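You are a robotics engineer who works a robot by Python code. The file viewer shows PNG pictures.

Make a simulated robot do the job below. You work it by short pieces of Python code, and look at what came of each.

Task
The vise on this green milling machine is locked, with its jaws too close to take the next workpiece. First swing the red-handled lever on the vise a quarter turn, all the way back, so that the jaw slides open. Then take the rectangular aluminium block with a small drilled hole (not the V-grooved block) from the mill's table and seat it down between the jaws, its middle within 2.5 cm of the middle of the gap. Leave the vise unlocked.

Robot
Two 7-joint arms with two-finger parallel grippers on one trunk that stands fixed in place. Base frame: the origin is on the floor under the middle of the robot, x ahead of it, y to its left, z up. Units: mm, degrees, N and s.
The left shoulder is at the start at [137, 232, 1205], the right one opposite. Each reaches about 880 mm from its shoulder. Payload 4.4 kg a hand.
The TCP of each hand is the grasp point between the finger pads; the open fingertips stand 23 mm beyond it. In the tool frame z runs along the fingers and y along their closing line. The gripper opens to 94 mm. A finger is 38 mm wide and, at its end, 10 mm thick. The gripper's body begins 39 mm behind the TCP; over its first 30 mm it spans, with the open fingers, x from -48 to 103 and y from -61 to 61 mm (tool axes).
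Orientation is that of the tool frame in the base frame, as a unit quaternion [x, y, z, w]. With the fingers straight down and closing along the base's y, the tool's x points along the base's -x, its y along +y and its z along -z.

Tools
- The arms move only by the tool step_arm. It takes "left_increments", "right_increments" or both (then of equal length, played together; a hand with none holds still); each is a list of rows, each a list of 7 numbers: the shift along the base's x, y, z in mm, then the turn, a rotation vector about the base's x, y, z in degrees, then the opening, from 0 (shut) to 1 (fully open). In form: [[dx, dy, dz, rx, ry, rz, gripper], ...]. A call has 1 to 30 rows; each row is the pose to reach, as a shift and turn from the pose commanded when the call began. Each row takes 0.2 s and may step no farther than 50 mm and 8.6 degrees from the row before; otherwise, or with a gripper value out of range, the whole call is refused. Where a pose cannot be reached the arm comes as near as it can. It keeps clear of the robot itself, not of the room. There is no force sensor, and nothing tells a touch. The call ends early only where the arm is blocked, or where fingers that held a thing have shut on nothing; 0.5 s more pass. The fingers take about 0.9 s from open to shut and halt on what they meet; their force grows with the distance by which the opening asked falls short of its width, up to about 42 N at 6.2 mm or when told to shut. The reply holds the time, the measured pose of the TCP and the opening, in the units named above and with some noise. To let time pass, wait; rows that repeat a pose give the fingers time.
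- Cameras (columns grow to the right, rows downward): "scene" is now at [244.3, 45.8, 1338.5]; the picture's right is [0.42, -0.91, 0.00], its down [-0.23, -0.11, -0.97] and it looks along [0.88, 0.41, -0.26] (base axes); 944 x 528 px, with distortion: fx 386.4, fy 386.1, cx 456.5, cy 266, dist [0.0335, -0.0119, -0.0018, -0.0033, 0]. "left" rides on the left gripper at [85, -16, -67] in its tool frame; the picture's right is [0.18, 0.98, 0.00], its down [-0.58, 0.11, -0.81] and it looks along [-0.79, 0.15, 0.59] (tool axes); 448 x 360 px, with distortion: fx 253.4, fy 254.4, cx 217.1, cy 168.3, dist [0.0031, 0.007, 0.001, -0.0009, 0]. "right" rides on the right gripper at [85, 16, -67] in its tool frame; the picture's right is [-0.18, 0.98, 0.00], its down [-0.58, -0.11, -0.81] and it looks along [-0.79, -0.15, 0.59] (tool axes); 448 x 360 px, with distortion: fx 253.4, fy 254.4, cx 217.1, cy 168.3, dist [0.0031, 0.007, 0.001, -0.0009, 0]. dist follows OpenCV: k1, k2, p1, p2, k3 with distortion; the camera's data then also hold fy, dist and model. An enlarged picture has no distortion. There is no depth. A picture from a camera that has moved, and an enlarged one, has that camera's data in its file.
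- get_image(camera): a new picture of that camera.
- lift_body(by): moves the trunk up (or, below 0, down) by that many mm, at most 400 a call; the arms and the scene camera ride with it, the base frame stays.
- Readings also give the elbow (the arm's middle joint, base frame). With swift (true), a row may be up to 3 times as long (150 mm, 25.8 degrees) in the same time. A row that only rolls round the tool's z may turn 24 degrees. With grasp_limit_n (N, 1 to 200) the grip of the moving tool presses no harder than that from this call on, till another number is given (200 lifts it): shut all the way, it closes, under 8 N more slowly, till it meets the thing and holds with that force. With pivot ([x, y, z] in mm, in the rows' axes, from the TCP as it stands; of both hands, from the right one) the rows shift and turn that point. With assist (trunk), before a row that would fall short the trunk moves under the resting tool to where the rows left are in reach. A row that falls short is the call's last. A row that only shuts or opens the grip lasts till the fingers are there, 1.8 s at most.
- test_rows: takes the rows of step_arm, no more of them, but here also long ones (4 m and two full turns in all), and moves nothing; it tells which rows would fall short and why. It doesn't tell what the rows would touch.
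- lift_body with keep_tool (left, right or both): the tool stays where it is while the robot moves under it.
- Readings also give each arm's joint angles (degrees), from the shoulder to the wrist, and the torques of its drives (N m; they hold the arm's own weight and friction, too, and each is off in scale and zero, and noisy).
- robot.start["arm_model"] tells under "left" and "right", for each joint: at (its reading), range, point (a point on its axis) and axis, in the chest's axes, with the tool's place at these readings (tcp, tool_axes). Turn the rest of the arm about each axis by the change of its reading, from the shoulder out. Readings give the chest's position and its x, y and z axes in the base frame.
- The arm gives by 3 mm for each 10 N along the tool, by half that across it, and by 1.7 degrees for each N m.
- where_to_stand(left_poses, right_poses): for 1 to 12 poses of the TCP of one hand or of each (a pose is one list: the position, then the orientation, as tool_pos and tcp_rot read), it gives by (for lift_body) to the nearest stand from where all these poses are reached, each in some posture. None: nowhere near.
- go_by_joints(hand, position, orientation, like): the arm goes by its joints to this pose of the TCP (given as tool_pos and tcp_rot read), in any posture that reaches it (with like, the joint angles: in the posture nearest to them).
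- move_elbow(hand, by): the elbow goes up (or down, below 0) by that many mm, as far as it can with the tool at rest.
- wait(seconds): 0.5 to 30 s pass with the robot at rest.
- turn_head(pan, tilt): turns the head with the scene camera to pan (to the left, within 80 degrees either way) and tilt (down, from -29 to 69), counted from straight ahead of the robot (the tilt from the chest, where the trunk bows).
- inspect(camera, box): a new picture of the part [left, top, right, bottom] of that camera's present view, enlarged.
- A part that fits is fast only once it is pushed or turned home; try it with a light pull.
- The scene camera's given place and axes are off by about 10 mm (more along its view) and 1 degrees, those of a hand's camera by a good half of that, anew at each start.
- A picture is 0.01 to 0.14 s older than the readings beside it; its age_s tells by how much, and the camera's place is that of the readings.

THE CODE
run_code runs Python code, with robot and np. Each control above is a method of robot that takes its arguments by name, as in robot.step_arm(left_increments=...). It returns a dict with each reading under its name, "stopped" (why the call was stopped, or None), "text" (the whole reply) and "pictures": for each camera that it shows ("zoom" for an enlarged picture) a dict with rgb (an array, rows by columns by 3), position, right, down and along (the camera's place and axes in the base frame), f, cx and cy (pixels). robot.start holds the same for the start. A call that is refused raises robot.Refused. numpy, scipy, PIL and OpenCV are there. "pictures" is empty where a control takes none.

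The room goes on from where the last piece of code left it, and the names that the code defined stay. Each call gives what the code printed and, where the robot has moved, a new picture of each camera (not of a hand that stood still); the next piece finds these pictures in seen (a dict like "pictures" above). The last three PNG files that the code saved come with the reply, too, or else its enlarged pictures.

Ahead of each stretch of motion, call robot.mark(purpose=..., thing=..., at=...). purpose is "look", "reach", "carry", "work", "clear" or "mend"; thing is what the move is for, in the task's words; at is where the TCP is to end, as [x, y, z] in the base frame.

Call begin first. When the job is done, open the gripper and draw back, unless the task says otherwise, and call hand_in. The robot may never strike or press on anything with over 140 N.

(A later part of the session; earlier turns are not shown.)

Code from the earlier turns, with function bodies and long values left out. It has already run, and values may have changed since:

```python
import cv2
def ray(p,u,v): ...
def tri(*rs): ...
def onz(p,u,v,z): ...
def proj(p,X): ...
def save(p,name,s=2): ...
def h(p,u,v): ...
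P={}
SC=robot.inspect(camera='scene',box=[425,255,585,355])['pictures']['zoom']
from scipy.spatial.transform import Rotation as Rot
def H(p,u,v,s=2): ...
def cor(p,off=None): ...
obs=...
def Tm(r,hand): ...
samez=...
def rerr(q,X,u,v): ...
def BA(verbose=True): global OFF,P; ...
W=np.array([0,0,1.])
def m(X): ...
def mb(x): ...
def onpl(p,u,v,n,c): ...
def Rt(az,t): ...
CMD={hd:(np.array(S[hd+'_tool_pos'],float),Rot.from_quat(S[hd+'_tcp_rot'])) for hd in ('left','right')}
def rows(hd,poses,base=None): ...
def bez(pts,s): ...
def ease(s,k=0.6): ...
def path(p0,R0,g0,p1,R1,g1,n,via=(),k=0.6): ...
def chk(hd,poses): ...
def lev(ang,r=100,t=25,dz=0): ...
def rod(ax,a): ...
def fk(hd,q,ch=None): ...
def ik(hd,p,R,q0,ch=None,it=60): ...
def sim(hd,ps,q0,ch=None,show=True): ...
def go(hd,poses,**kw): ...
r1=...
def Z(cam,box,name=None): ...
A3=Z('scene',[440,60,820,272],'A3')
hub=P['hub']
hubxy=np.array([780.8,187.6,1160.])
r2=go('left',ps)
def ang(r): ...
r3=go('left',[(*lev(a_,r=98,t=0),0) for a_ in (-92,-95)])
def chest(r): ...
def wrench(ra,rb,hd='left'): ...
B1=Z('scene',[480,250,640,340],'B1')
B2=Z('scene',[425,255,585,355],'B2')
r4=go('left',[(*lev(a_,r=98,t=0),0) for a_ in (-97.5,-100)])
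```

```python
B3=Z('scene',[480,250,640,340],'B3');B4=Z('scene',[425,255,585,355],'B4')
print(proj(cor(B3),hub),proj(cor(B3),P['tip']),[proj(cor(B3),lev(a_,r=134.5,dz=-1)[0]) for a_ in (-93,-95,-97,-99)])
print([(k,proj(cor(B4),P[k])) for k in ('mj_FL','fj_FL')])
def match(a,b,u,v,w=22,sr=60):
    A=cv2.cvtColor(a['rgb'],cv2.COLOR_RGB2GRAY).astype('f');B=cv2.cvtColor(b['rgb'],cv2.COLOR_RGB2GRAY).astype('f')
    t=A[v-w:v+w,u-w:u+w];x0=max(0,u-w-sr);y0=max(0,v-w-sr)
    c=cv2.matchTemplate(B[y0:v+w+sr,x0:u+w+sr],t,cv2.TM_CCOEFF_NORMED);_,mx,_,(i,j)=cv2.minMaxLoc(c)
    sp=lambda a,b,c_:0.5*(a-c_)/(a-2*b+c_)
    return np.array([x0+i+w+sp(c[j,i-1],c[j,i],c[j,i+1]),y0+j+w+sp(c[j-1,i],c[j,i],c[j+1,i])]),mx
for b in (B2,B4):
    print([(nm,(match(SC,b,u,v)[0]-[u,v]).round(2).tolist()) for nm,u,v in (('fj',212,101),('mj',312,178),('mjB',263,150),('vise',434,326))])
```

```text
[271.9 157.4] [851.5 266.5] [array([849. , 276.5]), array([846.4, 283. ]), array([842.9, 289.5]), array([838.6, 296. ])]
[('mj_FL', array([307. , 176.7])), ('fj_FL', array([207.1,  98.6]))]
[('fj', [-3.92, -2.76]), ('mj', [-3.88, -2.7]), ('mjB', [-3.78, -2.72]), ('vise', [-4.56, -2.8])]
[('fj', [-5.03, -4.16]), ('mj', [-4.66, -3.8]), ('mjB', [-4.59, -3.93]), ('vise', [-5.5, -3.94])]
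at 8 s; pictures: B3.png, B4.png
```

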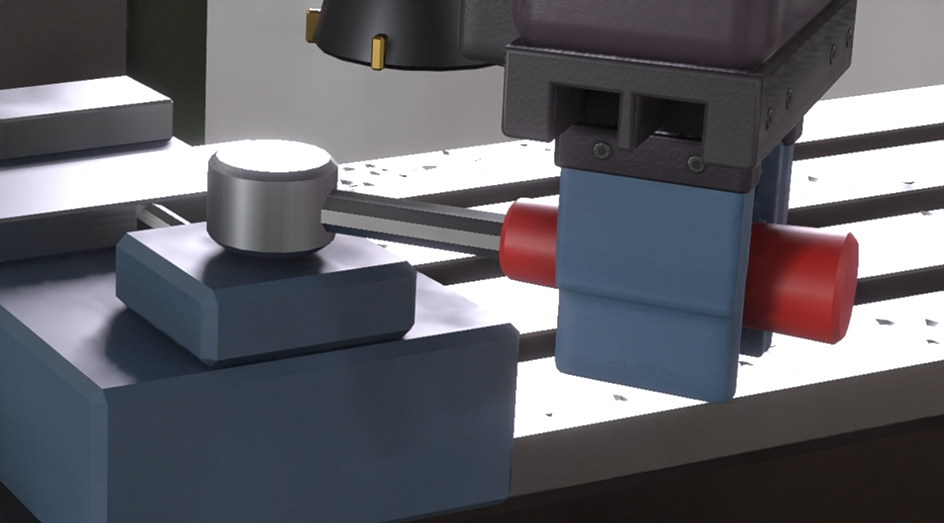

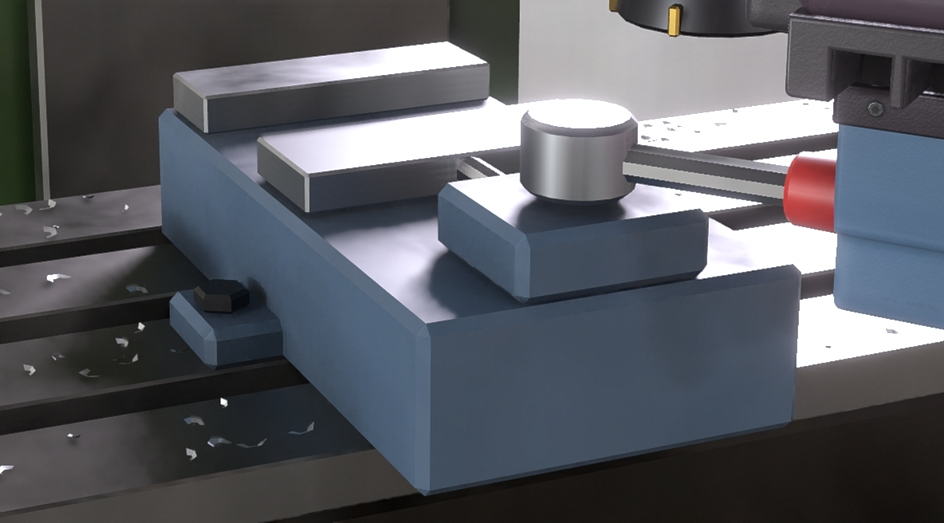

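```python
r5=go('left',[(*lev(a_,r=98,t=0),0) for a_ in (-103,-106,-109)])
w5=wrench(r2,r5);print(ang(r5),np.round(w5,1).tolist())
if ang(r5)[0]<ang(r4)[0]-7 and np.linalg.norm(w5[:3])<42 and not r5['stopped']:
    n=15
    r6=go('left',[(*lev(-109-71*ease(i/n),r=98,t=0),0) for i in range(1,n+1)])
    print(ang(r6),np.round(wrench(r2,r6),1).tolist())
```

```text
t: 8.8
left_tool_pos: [755.2, 94.4, 1159.9]
left_tcp_rot: [-0.589, 0.808, -0.001, 0.003]
left_finger_gap: 22.7
left_joint angles: [134.1, 41.5, -118.0, 66.7, -47.3, 77.0, -69.7]
left_joint torques: [39.6, 5.06, 10.3, -3.85, 1.02, 1.5, -0.76]
left_elbow: [470.2, 287.1, 1379.5]
right_tool_pos: [461.2, -27.9, 1442.3]
right_tcp_rot: [0.0, 1.0, 0.001, 0.0]
right_finger_gap: 94.0
right_joint angles: [140.3, 50.3, -61.4, 90.1, -48.1, 115.2, -93.5]
right_joint torques: [16.38, 3.77, 6.83, -6.07, 0.15, -0.14, 0.28]
right_elbow: [417.3, -330.3, 1439.9]
left joints allow a turn about the tool's z of: [110.0, -250.0]
trunk travel left (down, up): [-181.0, 207.0]
chest position: [101.6, -0.7, 1173.0]
chest axes: [[0.9622, 0.0, -0.2722], [0.0001, 1.0, 0.0004], [0.2722, -0.0005, 0.9622]]
head pan, tilt: [25.1, 14.8]
stopped None dev [ 6.3 -0.5 -0.1] [ 0.1 -0.3  1.2]
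(np.float64(-105.35910366967536), np.float64(-107.81832384154171), np.float64(96.65195290318759)) [-28.8, 6.4, -4.4, -1.1, -2.4, -0.5]
t: 12.3
left_tool_pos: [683.6, 183.2, 1159.7]
left_tcp_rot: [-0.001, 1.0, 0.0, 0.0]
left_finger_gap: 22.7
left_joint angles: [132.2, 61.7, -109.6, 89.7, -59.5, 78.2, -134.6]
left_joint torques: [33.19, 4.94, 11.36, -9.06, -1.04, 0.65, -0.33]
left_elbow: [424.0, 408.2, 1373.9]
right_tool_pos: [459.3, -28.7, 1443.1]
right_tcp_rot: [0.0, 1.0, 0.001, 0.0]
right_finger_gap: 94.0
right_joint angles: [140.3, 50.3, -61.4, 90.1, -48.1, 115.2, -93.5]
right_joint torques: [16.99, 4.15, 6.93, -6.61, 0.16, -0.16, 0.28]
right_elbow: [417.3, -330.3, 1439.9]
left joints allow a turn about the tool's z of: [40.0, -320.0]
trunk travel left (down, up): [-181.0, 207.0]
chest position: [101.0, 0.6, 1173.4]
chest axes: [[0.9626, 0.0002, -0.271], [0.0, 1.0, 0.0009], [0.271, -0.0009, 0.9626]]
head pan, tilt: [25.1, 14.8]
stopped None dev [ 0.8 -4.4 -0.3] [0.  0.  0.1]
(np.float64(-177.408133294765), np.float64(-179.88540847917102), np.float64(97.29953751174764)) [-0.1, -2.5, -2.4, 1.5, 0.0, -0.1]
at 12 s; pictures: scene, left
```

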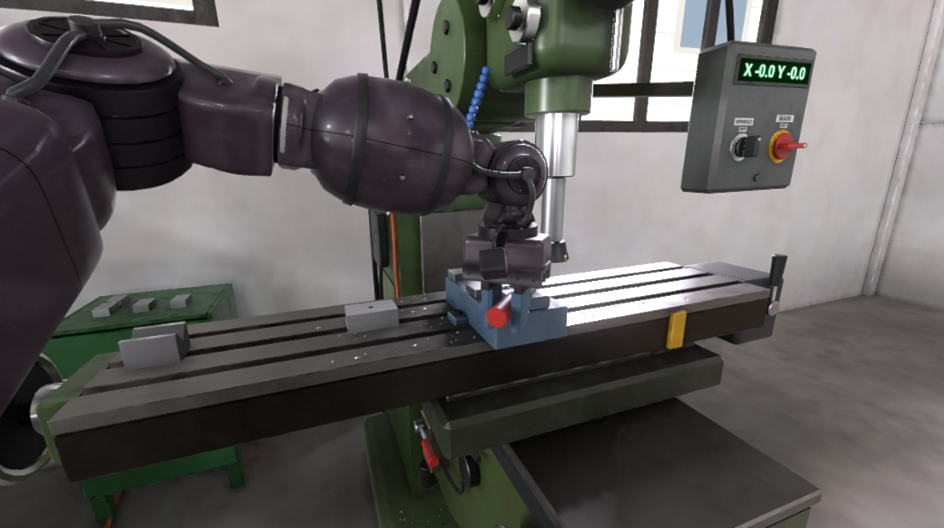

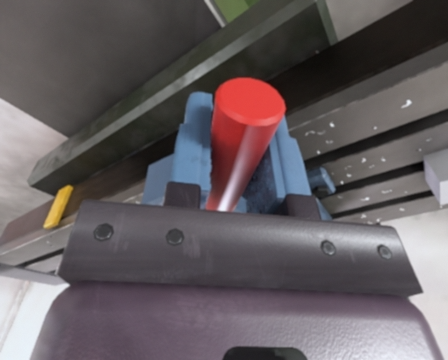

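```python
r7=go('left',[(*lev(a_,r=98,t=0),0) for a_ in (-183,-185.5)])
print(ang(r7),np.round(wrench(r6,r7),1).tolist())
B5=Z('scene',[425,255,585,355],'B5')
print([(a_,proj(cor(B5),lev(a_,r=134.5,dz=-1)[0])) for a_ in (-177,-180,-183)],proj(cor(B5),P['vise_FL']))
```

```text
t: 13.0
left_tool_pos: [684.1, 187.1, 1160.6]
left_tcp_rot: [0.02, 1.0, -0.001, 0.001]
left_finger_gap: 22.7
left_joint angles: [131.7, 62.4, -109.0, 89.9, -59.9, 78.4, -137.1]
left_joint torques: [30.23, 10.01, 6.26, -10.76, -4.31, 2.1, -2.62]
left_elbow: [423.5, 414.9, 1375.1]
right_tool_pos: [460.2, -30.9, 1443.7]
right_tcp_rot: [0.0, 1.0, 0.002, 0.0]
right_finger_gap: 94.0
right_joint angles: [140.3, 50.3, -61.4, 90.1, -48.1, 115.2, -93.5]
right_joint torques: [16.9, 3.92, 7.23, -6.71, 0.16, -0.16, 0.3]
right_elbow: [417.3, -330.3, 1439.9]
left joints allow a turn about the tool's z of: [30.0, -330.0]
trunk travel left (down, up): [-181.0, 207.0]
chest position: [101.4, -2.6, 1173.9]
chest axes: [[0.9625, 0.0006, -0.2712], [0.0001, 1.0, 0.0025], [0.2712, -0.0025, 0.9625]]
head pan, tilt: [25.1, 14.8]
stopped None dev [ 0.8 -9.9  0.6] [-0.1 -0.1  3.2]
(np.float64(-179.70374731689603), np.float64(-182.29141122220028), np.float64(96.70129264906436)) [4.5, 16.7, -3.3, 0.3, -0.3, -2.3]
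[(-177, array([434.3, 334.8])), (-180, array([404.1, 330.4])), (-183, array([374.8, 325.5]))] [422.7 325. ]
at 13 s; pictures: scene, B5.png
```

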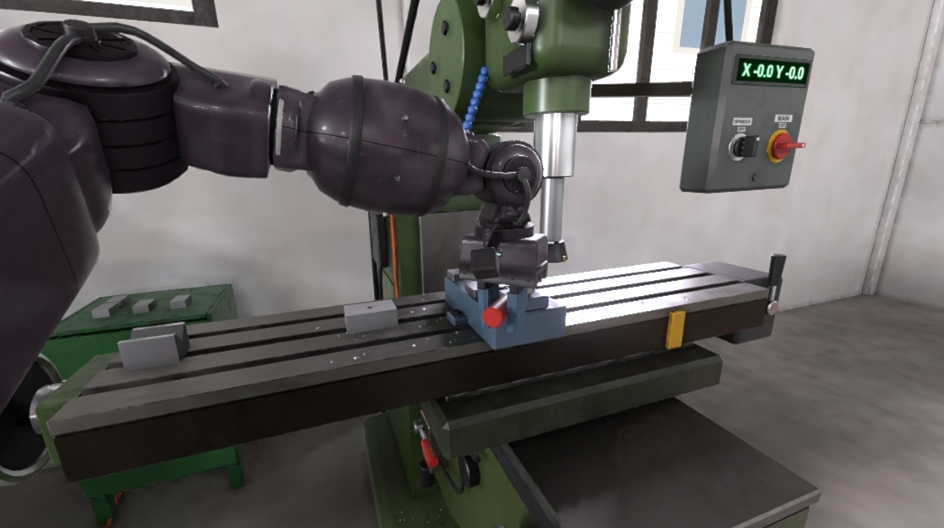

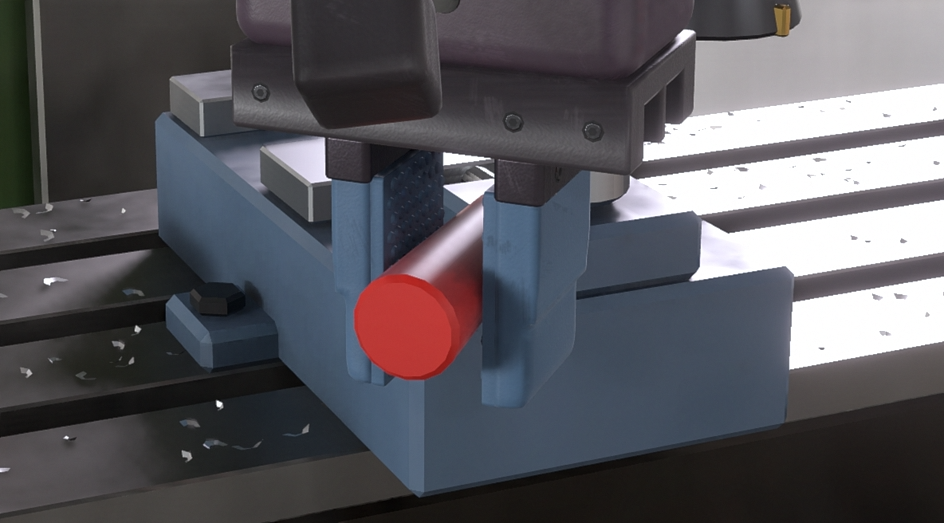

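```python
d=P['fj_FR']-P['fj_FL']+P['fj_BR']-P['fj_BL'];print('ang',np.degrees(np.arctan2(d[1],d[0])))
d=P['b_top_FR']-P['b_top_FL']+P['b_top_BR']-P['b_top_BL'];print('block ang',np.degrees(np.arctan2(d[1],d[0])))
a=np.radians(-45);U=np.array([np.cos(a),np.sin(a),0]);V=np.array([-np.sin(a),np.cos(a),0]);M=np.array([U,V,W])
for k in P: print(k,m(P[k]))
tp,tR=Tm(r1,'left')
for nm,(u,v),yy in [('camlow',(634,319),-16),('camout',(681,287),-16),('camtop',(652,247),-16),('conn_lo',(311,354),0),('conn_hi',(314,287),0),('wrist_top',(480,21),0),('bulge',(230,240),80)]:
    X=onpl(A3,u,v,tR[:,1],tp@tR[:,1]+yy);print(nm,tR.T@(X-tp))
print('noz tip',m(onpl(A3,119,301,V,858)),m(onpl(A3,119,301,V,845)))
print('mj now',m(onpl(B5,261,147,W,1138)),m(onpl(B5,311,185,W,1138)),m(onpl(B5,203,101,W,1137.9)))
Rb=Rt(45,15);zb=Rb.apply([0,0,1])
bg=mb([m(P['hole'])[0],m(P['hole'])[1]-2.5,1076.3+33.5]);bpre=bg-70*zb
pl,Rl=lev(-181,r=98,t=0)
rel=[(pl,Rl,0),(pl,Rl,.6),(pl+[0,0,12],Rl,.6),(pl+[0,0,34],Rl,.6)]
tr=path(pl+[0,0,34],Rl,.6,bpre,Rb,1,12,via=[pl+[0,0,95],pl+[0,60,80],bpre-40*zb],k=0.3)
print(chk('left',rel+tr));print([p.round(0).tolist() for p,_,_ in tr])
rest=[(bg,Rb,1),(bg+[0,0,80],Rb,1),(mb([420,815,1190]),Rb,1),(mb([420,815,1160]),Rb,1)]
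print(robot.test_rows(left_increments=rows('left',rel+tr+rest))['text'])
_=sim('left',tr[-1:]+rest,r7['left_joint angles'])
```

```text
ang -45.040197033572674
block ang -45.08022528865548
hole [ 211.   826.2 1105.3]
b_top_FL [ 171.1  801.7 1105.4]
b_top_FR [ 251.1  801.5 1105.3]
b_top_BL [ 170.8  851.3 1105.3]
b_top_BR [ 251.   851.3 1105.2]
b_bot_FL [ 170.9  801.4 1076.2]
b_bot_FR [ 250.2  800.  1076.2]
mj_FL [ 365.7  753.7 1138. ]
mj_BL [ 365.4  794.8 1138. ]
fj_FL [ 365.9  846.2 1137.8]
fj_BL [ 365.2  879.5 1137.9]
fj_FR [ 473.8  846.2 1137.8]
fj_BR [ 473.7  879.4 1137.9]
mj_FL_bot [ 364.8  752.8 1127.7]
vise_bot_FL [ 361.9  662.3 1076.4]
bolt [ 346.6  779.7 1095.3]
tip [ 514.6  589.7 1159. ]
v1 [ -49.6  794.2 1116.6]
v2 [ -49.8  801.5 1116.7]
v3 [ -49.7  844.4 1116.7]
v4 [ -50.2  795.4 1076.3]
v5 [ -50.1  844.8 1076.4]
v6 [ -50.2  819.5 1097.1]
sad [813.7 659.7 978.4]
knob [1039.   716.1 1015.5]
noz [ 421.3  859.3 1321.9]
hub [ 419.5  684.7 1170.2]
mj_BR [ 473.7  795.8 1137.2]
ins [ 522.4  799.9 1160.1]
vise_FL [ 362.8  661.5 1126.3]
ped_FL [ 392.9  664.  1146. ]
camlow [ 97.6 -16.  -63.8]
camout [114.7 -16.  -78.8]
camtop [100.9 -16.  -97. ]
conn_lo [-50.1   0.  -44.6]
conn_hi [-50.3   0.  -79.6]
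wrist_top [  18.7    0.  -199.4]
bulge [ -73.9   80.  -104.1]
noz tip [ 432.9  858.  1296.9] [ 427.2  845.  1297.7]
mj now [ 365.9  789.6 1138. ] [ 366.3  748.  1138. ] [ 366.2  847.3 1137.9]
(np.float64(35.0), np.float64(4.7))
[[683.0, 191.0, 1208.0], [683.0, 196.0, 1220.0], [684.0, 208.0, 1228.0], [685.0, 226.0, 1233.0], [688.0, 251.0, 1234.0], [692.0, 282.0, 1231.0], [697.0, 316.0, 1225.0], [703.0, 350.0, 1217.0], [708.0, 379.0, 1207.0], [713.0, 401.0, 1197.0], [717.0, 415.0, 1187.0], [719.0, 420.0, 1177.0]]
every row is in reach
[ 719.  420. 1177.] [ 135.   77. -121.   82.  -74.   76. -111.] 0.0 0.0 elb [ 358.  489. 1369.] wr [ 689.  391. 1334.]
[ 732.  433. 1110.] [ 128.   76. -122.   81.  -75.   68. -111.] 0.0 0.0 elb [ 375.  489. 1345.] wr [ 702.  404. 1266.]
[ 732.  433. 1190.] [ 134.   76. -120.   77.  -72.   77. -115.] 0.0 0.0 elb [ 365.  483. 1369.] wr [ 702.  404. 1346.]
[ 873.  279. 1190.] [ 122.   38. -114.   27.  -63.   85. -125.] 0.0 0.0 elb [ 501.  284. 1304.] wr [ 844.  250. 1346.]
[ 873.  279. 1160.] [ 121.   40. -114.   32.  -64.   81. -122.] 0.0 0.0 elb [ 500.  297. 1299.] wr [ 844.  250. 1316.]
at 13 s; pictures: scene
```

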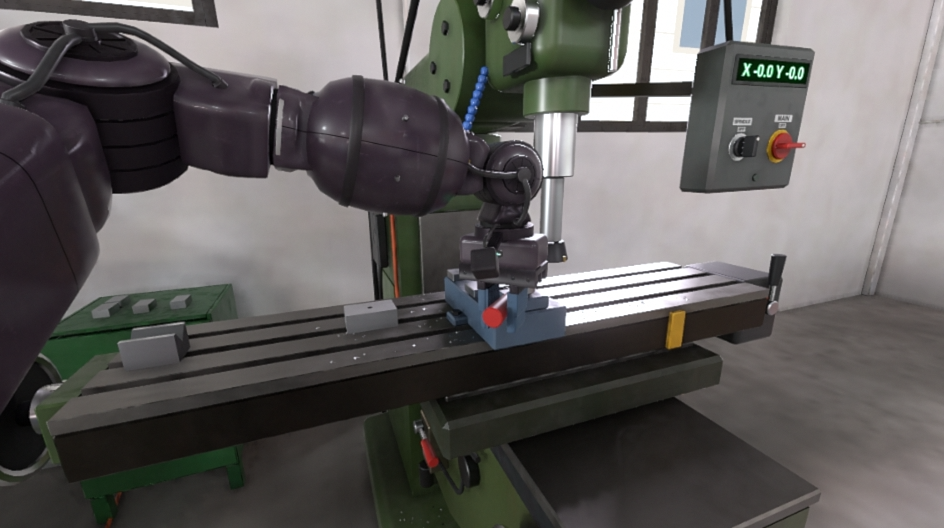

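```python
Rb=Rt(45,18);zb=Rb.apply([0,0,1])
bg=mb([m(P['hole'])[0],m(P['hole'])[1]-3,1076.3+34]);bpre=bg-65*zb
tr=path(pl+[0,0,34],Rl,.6,bpre,Rb,1,12,via=[pl+[0,0,95],pl+[0,60,80],bpre-40*zb],k=0.3)
t_=robot.test_rows(left_increments=rows('left',rel+tr))['text'];print(t_,chk('left',rel+tr))
if 'every row' in t_:
    robot.mark(purpose='clear',thing='red-handled lever',at=pl.tolist())
    r8=go('left',rel[:2])
    if r8['left_finger_gap']>45 and not r8['stopped']:
        robot.mark(purpose='reach',thing='aluminium block with a small drilled hole',at=bg.tolist())
        r9=go('left',rel[2:]+tr)
```

```text
every row is in reach (np.float64(34.8), np.float64(4.8))
t: 14.1
left_tool_pos: [682.8, 189.2, 1159.6]
left_tcp_rot: [0.009, 1.0, -0.002, 0.001]
left_finger_gap: 56.7
left_joint angles: [132.5, 62.1, -110.5, 89.9, -59.1, 77.8, -136.2]
left_joint torques: [33.11, 1.36, 13.33, -8.13, -0.21, -0.21, -0.33]
left_elbow: [422.4, 411.3, 1377.1]
right_tool_pos: [459.1, -27.2, 1442.5]
right_tcp_rot: [0.0, 1.0, 0.0, 0.0]
right_finger_gap: 94.0
right_joint angles: [140.2, 50.3, -61.4, 90.1, -48.2, 115.2, -93.5]
right_joint torques: [16.61, 4.36, 7.13, -6.41, 0.12, -0.11, 0.24]
right_elbow: [417.3, -330.3, 1439.9]
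left joints allow a turn about the tool's z of: [40.0, -320.0]
trunk travel left (down, up): [-181.0, 207.0]
chest position: [99.4, 0.5, 1173.3]
chest axes: [[0.963, 0.0, -0.2696], [0.0, 1.0, -0.0002], [0.2696, 0.0002, 0.963]]
head pan, tilt: [25.1, 14.8]
stopped None dev [-0.  -0.1 -0.4] [-0.2 -0.1 -0. ]
t: 17.5
left_tool_pos: [718.3, 419.5, 1171.8]
left_tcp_rot: [-0.377, 0.913, 0.062, 0.145]
left_finger_gap: 91.8
left_joint angles: [135.3, 77.2, -122.4, 84.9, -77.1, 73.3, -108.2]
left_joint torques: [30.43, -1.93, 13.69, -7.51, -0.63, -0.22, -0.33]
left_elbow: [359.0, 490.2, 1371.8]
right_tool_pos: [459.4, -27.5, 1442.3]
right_tcp_rot: [0.0, 1.0, 0.0, 0.0]
right_finger_gap: 94.0
right_joint angles: [139.7, 50.3, -61.6, 90.2, -48.3, 115.0, -93.7]
right_joint torques: [17.73, 4.52, 7.46, -6.49, 0.23, -0.08, 0.32]
right_elbow: [417.5, -328.0, 1441.9]
left joints allow a turn about the tool's z of: [60.0, -280.0]
trunk travel left (down, up): [-181.0, 207.0]
chest position: [99.2, 0.5, 1176.3]
chest axes: [[0.9643, 0.0, -0.2648], [0.0, 1.0, 0.0], [0.2648, 0.0, 0.9643]]
head pan, tilt: [25.1, 14.8]
stopped None dev [ 1.2  0.8 -0.3] [ 0.3  0.1 -0.1]
at 18 s; pictures: scene, right, left
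```

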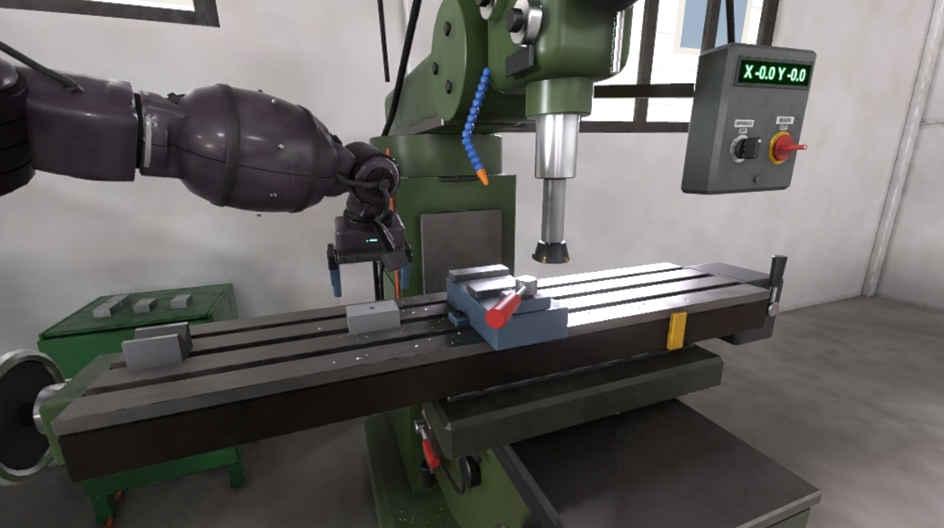

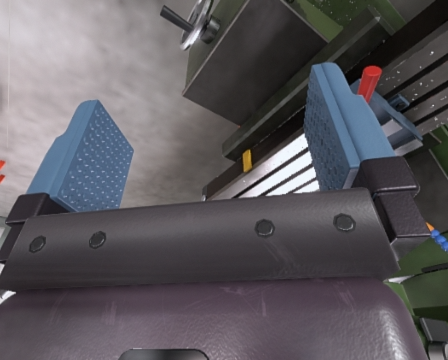

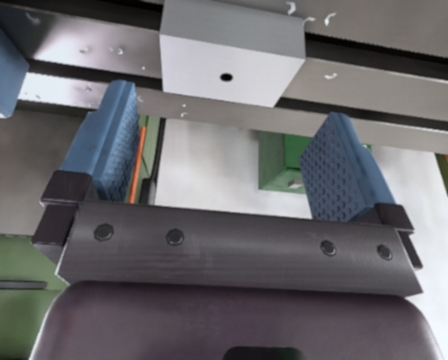

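```python
C1=Z('left',[145,0,325,144],'C1')
C2=Z('scene',[425,255,585,355],'C2')
C3=Z('right',[358,90,438,154],'C3')
for k in ('hole','b_top_FL','b_top_FR','b_top_BL','b_top_BR','b_bot_FL'): print(k,proj(cor(C1),P[k])*2+.5)
```

```text
hole [418.6 378.5]
b_top_FL [802.  293.3]
b_top_FR [ 97.1 169. ]
b_top_BL [642.6 525.6]
b_top_BR [108.6 448.7]
b_bot_FL [790.2  99.6]
at 18 s; pictures: C1.png, C2.png, C3.png
```

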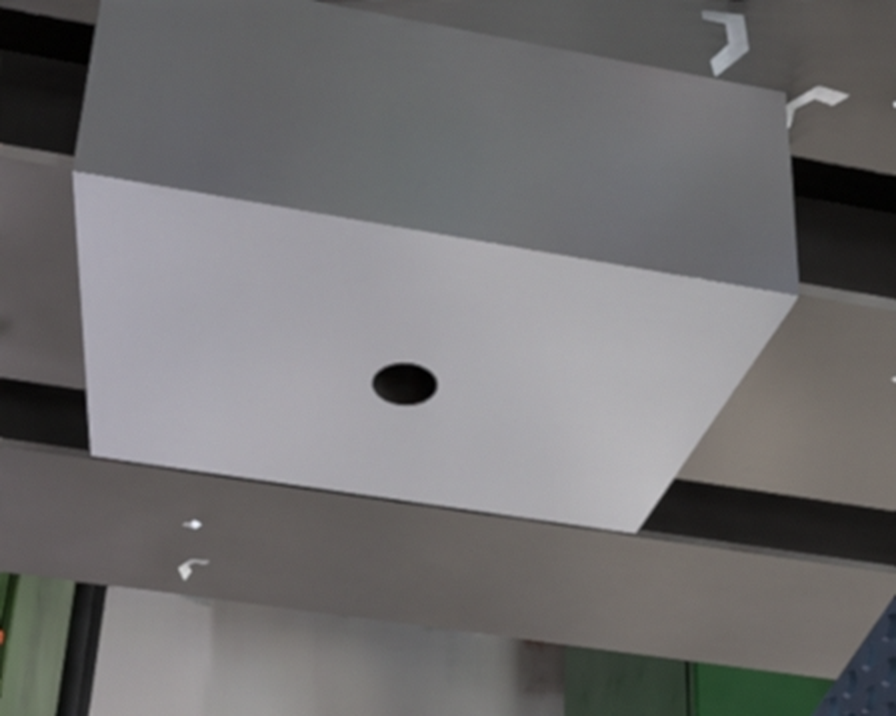

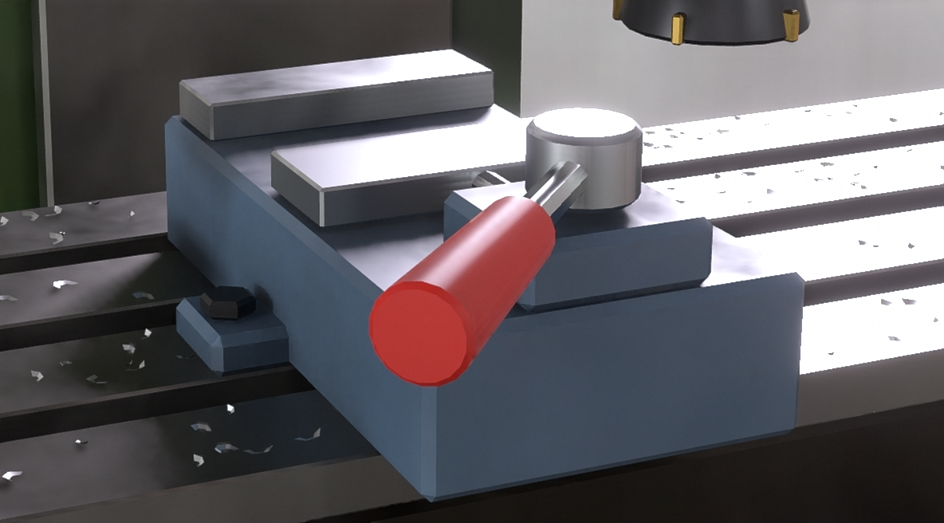

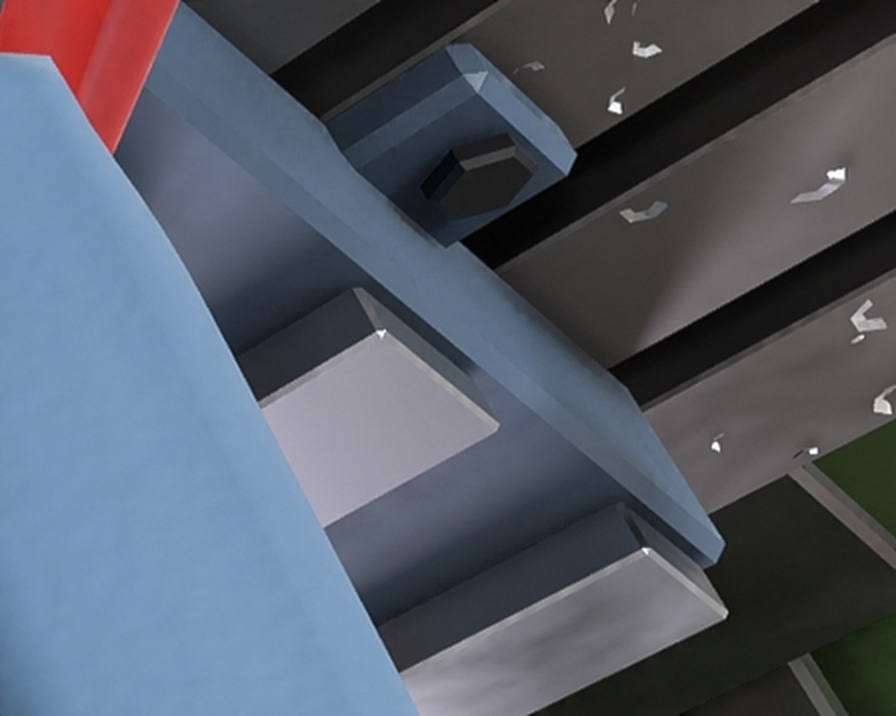

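```python
for k,(u,v) in dict(hole=(405,384),b_top_FL=(799,295),b_top_FR=(74,171),b_top_BL=(636,533),b_top_BR=(90,456),b_bot_FL=(785,93)).items(): obs[k].append(H(C1,u,v))
obs['mo_FL']=[(C2,322,190),H(C3,381,333)]
obs['mo_BL']=[(C2,273,151),H(C3,497,428)]
obs['fj_FL']+=[(C2,212,105),H(C3,646,551)]
obs['fj_BL']+=[(C2,181,81),H(C3,726,614)]
obs['tip2']=[(C2,420,334)]
del obs['tip2']
samez[2]+=['mo_FL','mo_BL','mj_BR']
s=BA(False)
for n in P: print(n,m(P[n]),[round(float(np.linalg.norm(rerr(cor(p),P[n],u,v))),1) for p,u,v in obs[n]])
X=onpl(C2,420,334,W,P['tip'][2]);d=X-P['hub'];d0=P['tip']-P['hub'];print('lever',np.degrees(np.arctan2(d[1],d[0])),np.degrees(np.arctan2(d0[1],d0[0])),np.hypot(*d[:2]))
```

```text
cost 40.02700283477736 {'scene': [2.25, 0.87, 6.18, -0.19, -0.38, 1.09], 'left': [-5.48, -0.37, -10.24, 0.21, -0.85, 0.34], 'right': [6.68, 2.93, -2.72, -0.57, -0.32, -0.09]} [ 18.5  47.7  22.5 -28.6]
hole [ 212.7  825.7 1106.9] [0.2, 0.2, 0.3]
b_top_FL [ 172.6  800.7 1107. ] [0.2, 0.1, 0.3]
b_top_FR [ 252.8  800.7 1106.8] [0.3, 0.1, 0.4]
b_top_BL [ 172.5  850.7 1106.9] [0.3, 0.2, 0.5]
b_top_BR [ 253.   850.9 1106.8] [0.5, 0.2, 0.7]
b_bot_FL [ 172.6  800.6 1077.5] [0.2, 0.5, 0.4]
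b_bot_FR [ 251.8  799.6 1077.5] [0.2, 0.2]
mj_FL [ 366.8  752.4 1139.7] [0.8, 0.2, 0.8]
mj_BL [ 366.6  793.5 1139.7] [0.6, 0.2, 1.0]
fj_FL [ 367.3  845.8 1139.7] [0.3, 1.0, 2.1, 0.3, 1.7]
fj_BL [ 366.8  878.7 1139.7] [0.4, 0.8, 1.3, 0.3, 1.7]
fj_FR [ 475.2  844.8 1139.6] [0.4, 0.4, 0.4]
fj_BR [ 475.2  878.  1139.8] [0.4, 0.7, 0.4]
mj_FL_bot [ 366.2  751.9 1129. ] [0.2, 0.2, 0.2]
vise_bot_FL [ 363.   661.8 1077.7] [0.2, 1.0, 0.8]
bolt [ 348.1  778.8 1096.8] [0.6, 0.4, 1.2]
tip [ 515.2  588.8 1160.4] [0.1, 0.9, 0.4, 1.3]
v1 [ -47.4  794.4 1117.4] [0.1, 0.1]
v2 [ -47.6  801.6 1117.4] [0.1, 0.1]
v3 [ -47.4  844.5 1117.4] [0.1, 0.0]
v4 [ -47.8  795.3 1077.5] [0.2, 0.1]
v5 [ -47.5  844.5 1077.6] [0.1, 0.1]
v6 [ -47.8  819.6 1097.9] [0.0, 0.0]
sad [813.9 657.3 981.6] [0.8, 0.5, 0.1]
knob [1037.6  712.4 1019.6] [0.1, 0.1]
noz [ 421.6  855.3 1323.6] [0.9, 0.8]
hub [ 420.5  684.4 1171.3] [0.2, 0.2]
mj_BR [ 474.8  794.2 1139.5] [0.3, 0.6]
ins [ 523.3  798.2 1162.1] [0.3, 0.4, 0.2]
vise_FL [ 363.9  661.7 1127.4] [0.0, 0.0]
ped_FL [ 393.9  664.  1147.1] [0.0, 0.0]
mo_FL [ 367.3  747.8 1139.6] [0.4, 0.3]
mo_BL [ 367.5  789.6 1139.6] [0.4, 0.3]
lever 179.81112461142766 -90.24852535212482 134.2436357499327
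at 18 s; pictures: none, as the robot has not moved
```

```python
bg=mb([212.4,825.7-3.5,1077.5+34])
ps=path(*CMD['left'],1,bg,Rb,1,6)
robot.mark(purpose='reach',thing='aluminium block with a small drilled hole',at=bg.tolist())
r10=go('left',ps)
print(m(np.array(r10['left_tool_pos'])))
D0=Z('scene',[300,270,460,360])
if np.linalg.norm(np.array(r10['left_tool_pos'])-bg)<3.5 and not r10['stopped']:
    r11=go('left',[(bg,Rb,0.0)])
    print(m(np.array(r11['left_tool_pos'])))
    D1=Z('scene',[300,270,460,360],'D1')
    D2=Z('left',[70,0,390,256],'D2')
```

```text
t: 19.2
left_tool_pos: [731.8, 431.8, 1111.8]
left_tcp_rot: [-0.377, 0.913, 0.061, 0.146]
left_finger_gap: 91.8
left_joint angles: [128.3, 75.8, -122.2, 83.4, -78.8, 67.1, -107.9]
left_joint torques: [30.22, -1.18, 13.21, -8.27, -0.62, -0.36, -0.34]
left_elbow: [372.7, 491.6, 1345.5]
right_tool_pos: [458.9, -27.5, 1442.7]
right_tcp_rot: [0.0, 1.0, 0.0, 0.0]
right_finger_gap: 94.0
right_joint angles: [139.8, 50.3, -61.5, 90.2, -48.3, 115.0, -93.7]
right_joint torques: [16.84, 4.08, 6.93, -6.48, 0.18, -0.15, 0.28]
right_elbow: [417.5, -328.0, 1441.9]
left joints allow a turn about the tool's z of: [60.0, -280.0]
trunk travel left (down, up): [-181.0, 207.0]
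chest position: [98.9, 0.4, 1176.4]
chest axes: [[0.9644, 0.0, -0.2644], [0.0, 1.0, 0.0], [0.2644, 0.0, 0.9644]]
head pan, tilt: [25.1, 14.8]
stopped None dev [0.2 0.6 0.3] [ 0.2 -0.1 -0.1]
[ 212.1  822.8 1111.8]
t: 20.6
left_tool_pos: [732.1, 431.9, 1111.4]
left_tcp_rot: [-0.377, 0.913, 0.062, 0.145]
left_finger_gap: 79.8
left_joint angles: [128.3, 75.7, -122.2, 83.3, -78.9, 67.1, -107.9]
left_joint torques: [31.21, -1.1, 13.06, -8.08, -0.5, -0.15, -0.32]
left_elbow: [374.8, 491.4, 1348.3]
right_tool_pos: [459.0, -27.5, 1442.6]
right_tcp_rot: [0.0, 1.0, 0.0, 0.0]
right_finger_gap: 94.0
right_joint angles: [139.7, 50.3, -61.5, 90.2, -48.3, 115.0, -93.7]
right_joint torques: [16.2, 4.32, 6.84, -6.23, 0.16, -0.12, 0.26]
right_elbow: [417.5, -328.0, 1441.9]
left joints allow a turn about the tool's z of: [60.0, -280.0]
trunk travel left (down, up): [-181.0, 207.0]
chest position: [99.0, 0.5, 1176.4]
chest axes: [[0.9644, 0.0, -0.2645], [0.0, 1.0, 0.0], [0.2645, 0.0, 0.9644]]
head pan, tilt: [25.1, 14.8]
stopped None dev [ 0.5  0.7 -0.1] [ 0.3  0.1 -0.1]
[ 212.3  823.1 1111.4]
at 21 s; pictures: scene, left, D1.png, D2.png
```

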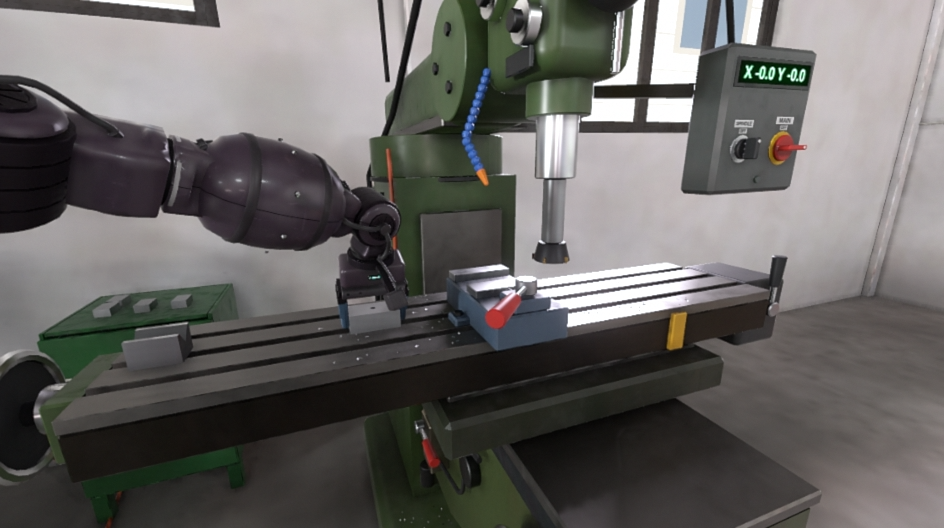

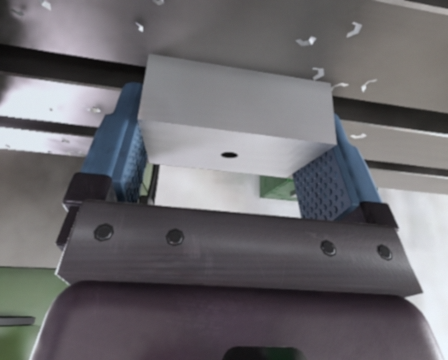

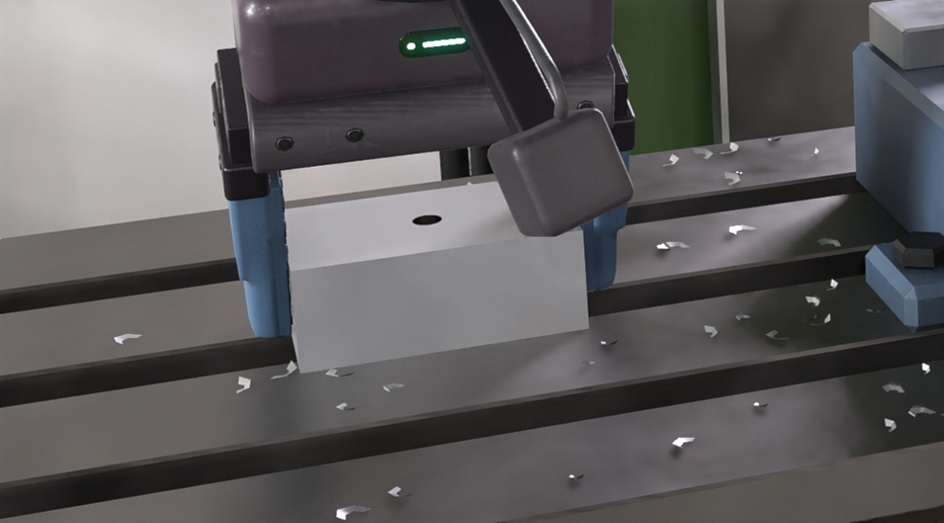

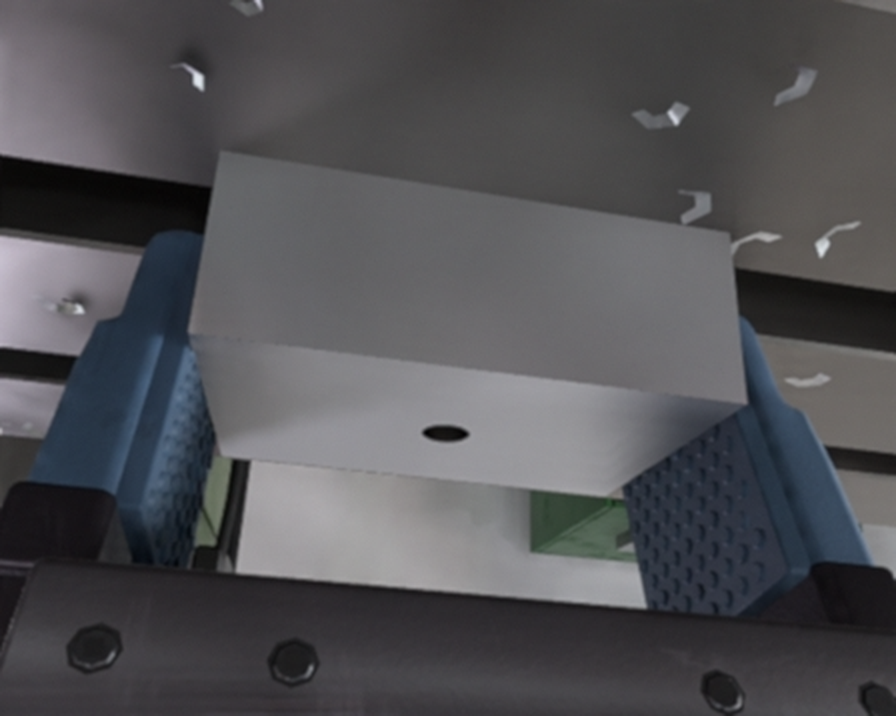

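```python
seat=bg+mb([208.3,-8.2,50]);above=seat+[0,0,24.5]
ps=path(bg,Rb,0,above,Rb,0,15,via=[mb([212.4,822,1180]),mb([222,820,1200]),mb([300,815,1190])],k=0.75)
print([m(p).round(0).tolist() for p,_,_ in ps],chk('left',ps))
ok=all(m(p)[2]>1182 for p,_,_ in ps if m(p)[0]>290)
t_=robot.test_rows(left_increments=rows('left',ps+[(seat,Rb,0)]))['text'];print(t_,ok)
if 'every row' in t_ and ok:
    robot.mark(purpose='carry',thing='aluminium block with a small drilled hole',at=seat.tolist())
    r12=go('left',ps)
    print(m(np.array(r12['left_tool_pos'])))
    E1=Z('scene',[415,225,575,315],'E1')
    E2=Z('left',[70,0,390,256],'E2')
    E3=Z('right',[358,90,438,154],'E3')
```

```text
[[212.0, 822.0, 1118.0], [213.0, 822.0, 1128.0], [214.0, 822.0, 1141.0], [216.0, 822.0, 1154.0], [221.0, 821.0, 1166.0], [229.0, 820.0, 1176.0], [242.0, 820.0, 1183.0], [261.0, 818.0, 1188.0], [284.0, 817.0, 1190.0], [310.0, 816.0, 1190.0], [339.0, 815.0, 1189.0], [366.0, 815.0, 1188.0], [390.0, 814.0, 1187.0], [409.0, 814.0, 1186.0], [421.0, 814.0, 1186.0]] (np.float64(28.2), 0)
every row is in reach True
t: 24.2
left_tool_pos: [872.8, 280.0, 1185.3]
left_tcp_rot: [-0.377, 0.913, 0.062, 0.146]
left_finger_gap: 79.8
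left_joint angles: [123.1, 40.6, -114.7, 33.9, -66.1, 81.4, -120.9]
left_joint torques: [46.77, 5.19, 7.99, -10.09, -0.83, -0.45, -0.23]
left_elbow: [492.5, 295.2, 1314.9]
right_tool_pos: [459.0, -27.3, 1442.7]
right_tcp_rot: [0.0, 1.0, 0.0, 0.0]
right_finger_gap: 94.0
right_joint angles: [140.2, 50.3, -61.4, 90.1, -48.2, 115.2, -93.5]
right_joint torques: [16.76, 4.42, 6.82, -6.23, 0.15, -0.14, 0.28]
right_elbow: [415.2, -328.2, 1437.9]
left joints allow a turn about the tool's z of: [50.0, -300.0]
trunk travel left (down, up): [-181.0, 207.0]
chest position: [101.4, -0.1, 1174.0]
chest axes: [[0.9629, -0.0001, -0.2697], [0.0001, 1.0, -0.0001], [0.2697, 0.0001, 0.9629]]
head pan, tilt: [25.1, 14.8]
stopped None dev [-0.3  1.9 -0.7] [ 0.3 -0.  -0.1]
[ 419.2  815.2 1185.3]
at 24 s; pictures: scene, left, E1.png, E2.png, E3.png
```

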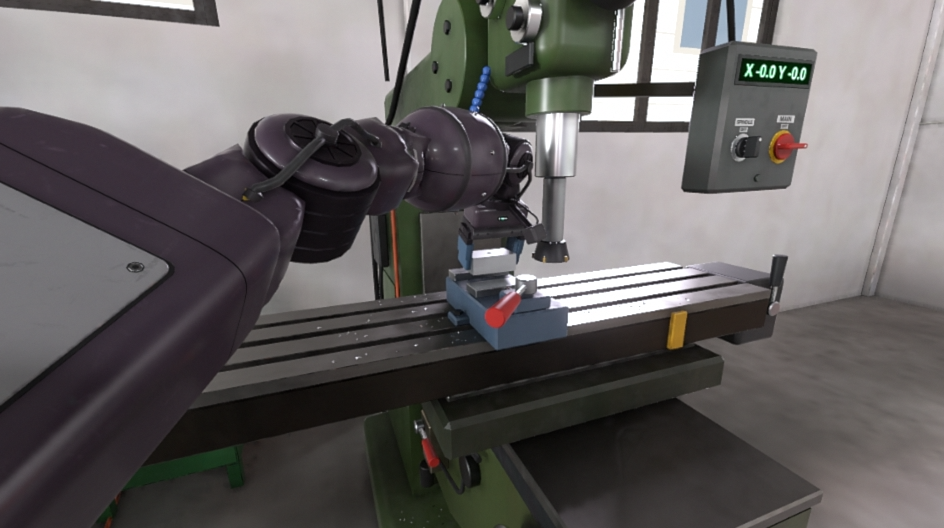

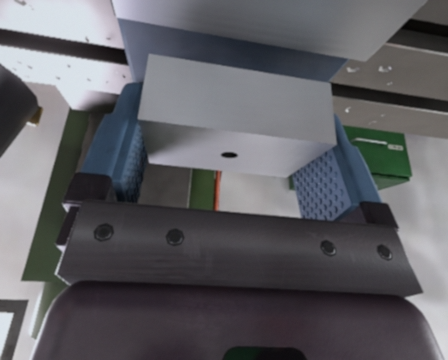

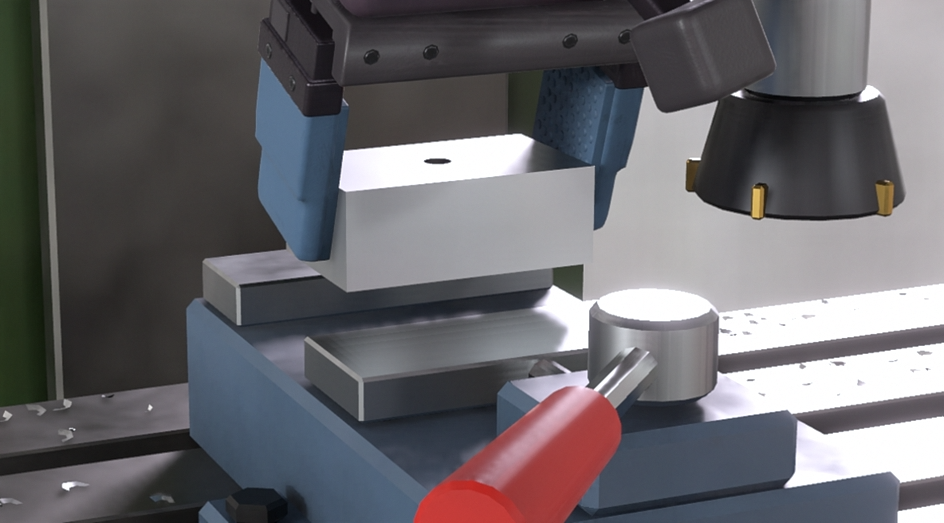

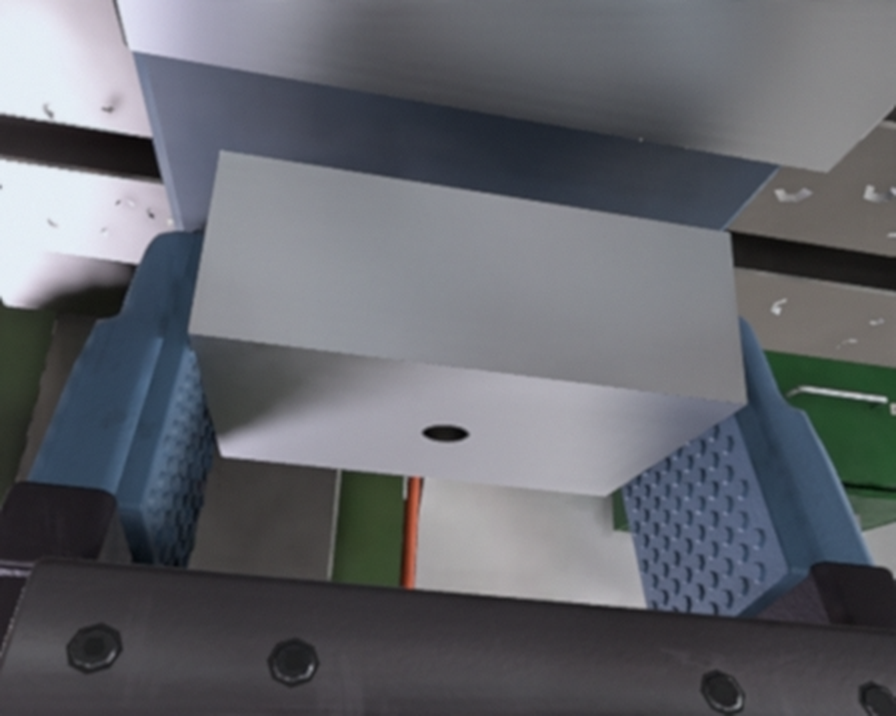

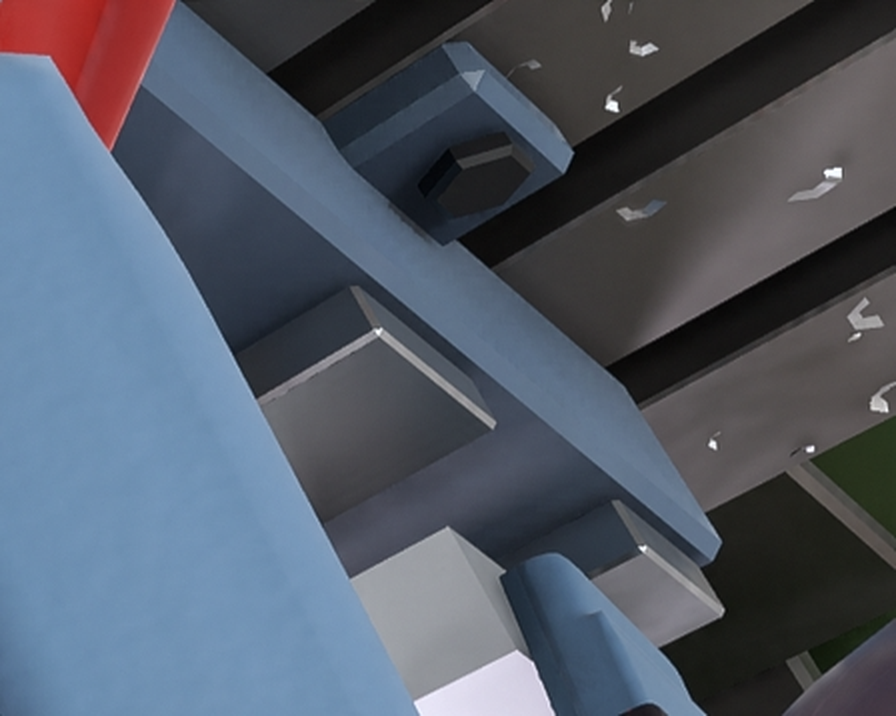

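```python
def T(*os_):
    X,e=tri(*[ray(cor(p),u,v) for p,u,v in os_]);return m(X),e
jBL=[(E1,306,337),H(E2,826,171),H(E3,494,427)]
bFL=[(E1,348,291),H(E2,729,234),H(E3,448,527)]
for idx in ([0,1],[1,2],[0,2],[0,1,2]):
    a_,ea=T(*[jBL[i] for i in idx]);b_,eb=T(*[bFL[i] for i in idx]);print(idx,a_,ea,b_,eb,'diff',b_-a_)
print('bFR',T((E1,593,263),H(E2,221,151)),'tFL',T((E1,345,192),H(E2,747,404),H(E3,517,650)),'tFR',T((E1,594,166),H(E2,190,334)),'hole',T((E1,437,161),H(E2,445,433)))
print('fjFL',T((E1,237,286),H(E3,643,549)),m(onpl(E1,237,286,W,1139.7)))
for z_ in (1138,1139.7,1141):
    print(z_,m(onpl(*H(E2,826,171),W,z_)),m(onpl(*H(E2,132,50),W,z_)),m(onpl(*H(E2,729,234),W,z_+11.7)),m(onpl(*H(E2,221,151),W,z_+11.7)))
print('back bottom left of block',m(onpl(E1,287,247,W,1151.4)),m(onpl(E1,348,291,W,1151.4)),m(onpl(E1,593,263,W,1151.4)))
```

```text
[0, 1] [ 366.   785.8 1141.2] [0.4, 0.4] [ 381.   790.6 1152.1] [0.6, 0.6] diff [15.   4.8 10.9]
[1, 2] [ 366.7  785.1 1142.8] [0.3, 0.3] [ 381.4  790.  1153.7] [0.3, 0.3] diff [14.8  4.9 10.9]
[0, 2] [ 367.7  790.  1139.5] [0.2, 0.2] [ 382.8  795.  1150.3] [0.4, 0.4] diff [15.1  5.  10.9]
[0, 1, 2] [ 366.3  785.9 1141.6] [0.8, 0.4, 0.9] [ 381.3  790.8 1152.5] [1.0, 0.5, 0.9] diff [14.9  4.9 10.9]
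bFR (array([ 461.2,  791.3, 1150.9]), [0.5, 0.5]) tFL (array([ 381. ,  791.2, 1182. ]), [1.0, 0.5, 1.0]) tFR (array([ 461. ,  791.3, 1181.2]), [0.5, 0.5]) hole (array([ 421. ,  815.9, 1181.4]), [0.4, 0.4])
fjFL (array([ 367.9,  850. , 1138.7]), [0.0, 0.0]) [ 366.9  846.8 1139.7]
1138 [ 362.7  789.3 1138. ] [ 475.1  788.9 1138. ] [ 378.4  794.2 1149.7] [ 461.1  793.3 1149.7]
1139.7 [ 364.2  787.7 1139.7] [ 474.5  787.3 1139.7] [ 379.8  792.2 1151.4] [ 460.7  791.3 1151.4]
1141 [ 365.4  786.4 1141. ] [ 474.  786. 1141.] [ 380.9  790.7 1152.7] [ 460.4  789.8 1152.7]
back bottom left of block [ 382.6  843.6 1151.4] [ 381.5  790.9 1151.4] [ 460.4  788.8 1151.4]
at 24 s; pictures: none, as the robot has not moved
```

```python
p0=CMD['left'][0]
sh=mb([-0.3,-1.7,0])
ps=[(p0+sh*k_+[0,0,-dz],Rb,0) for k_,dz in [(.6,2),(1,6),(1,11),(1,16),(1,20),(1,23),(1,24.5)]]
robot.mark(purpose='carry',thing='aluminium block with a small drilled hole',at=ps[-1][0].tolist())
r13=go('left',ps)
print(m(np.array(r13['left_tool_pos'])),np.round(wrench(r12,r13),1))
F1=Z('scene',[415,225,575,315],'F1')
F2=Z('left',[70,0,390,256],'F2')
F3=Z('right',[358,90,438,154],'F3')
```

```text
t: 25.9
left_tool_pos: [872.6, 277.6, 1162.9]
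left_tcp_rot: [-0.377, 0.913, 0.062, 0.146]
left_finger_gap: 79.8
left_joint angles: [122.1, 41.8, -114.9, 38.1, -66.9, 78.7, -118.2]
left_joint torques: [44.43, 4.52, 8.58, -10.55, -0.72, -0.26, -0.34]
left_elbow: [497.2, 306.6, 1310.7]
right_tool_pos: [459.0, -27.4, 1442.7]
right_tcp_rot: [0.0, 1.0, 0.0, 0.0]
right_finger_gap: 94.0
right_joint angles: [140.2, 50.3, -61.4, 90.1, -48.2, 115.2, -93.5]
right_joint torques: [16.3, 4.36, 6.93, -6.37, 0.07, -0.18, 0.24]
right_elbow: [415.2, -328.2, 1437.9]
left joints allow a turn about the tool's z of: [50.0, -290.0]
trunk travel left (down, up): [-181.0, 207.0]
chest position: [101.2, -0.2, 1174.1]
chest axes: [[0.963, 0.0, -0.2695], [0.0, 1.0, -0.0001], [0.2695, 0.0, 0.963]]
head pan, tilt: [25.1, 14.8]
stopped None dev [0.9 0.5 1.4] [ 0.3 -0.  -0.1]
[ 420.7  813.3 1162.9] [15.3 -0.7  0.6  0.   2.6  0.5]
at 26 s; pictures: scene, left, F1.png, F2.png, F3.png
```

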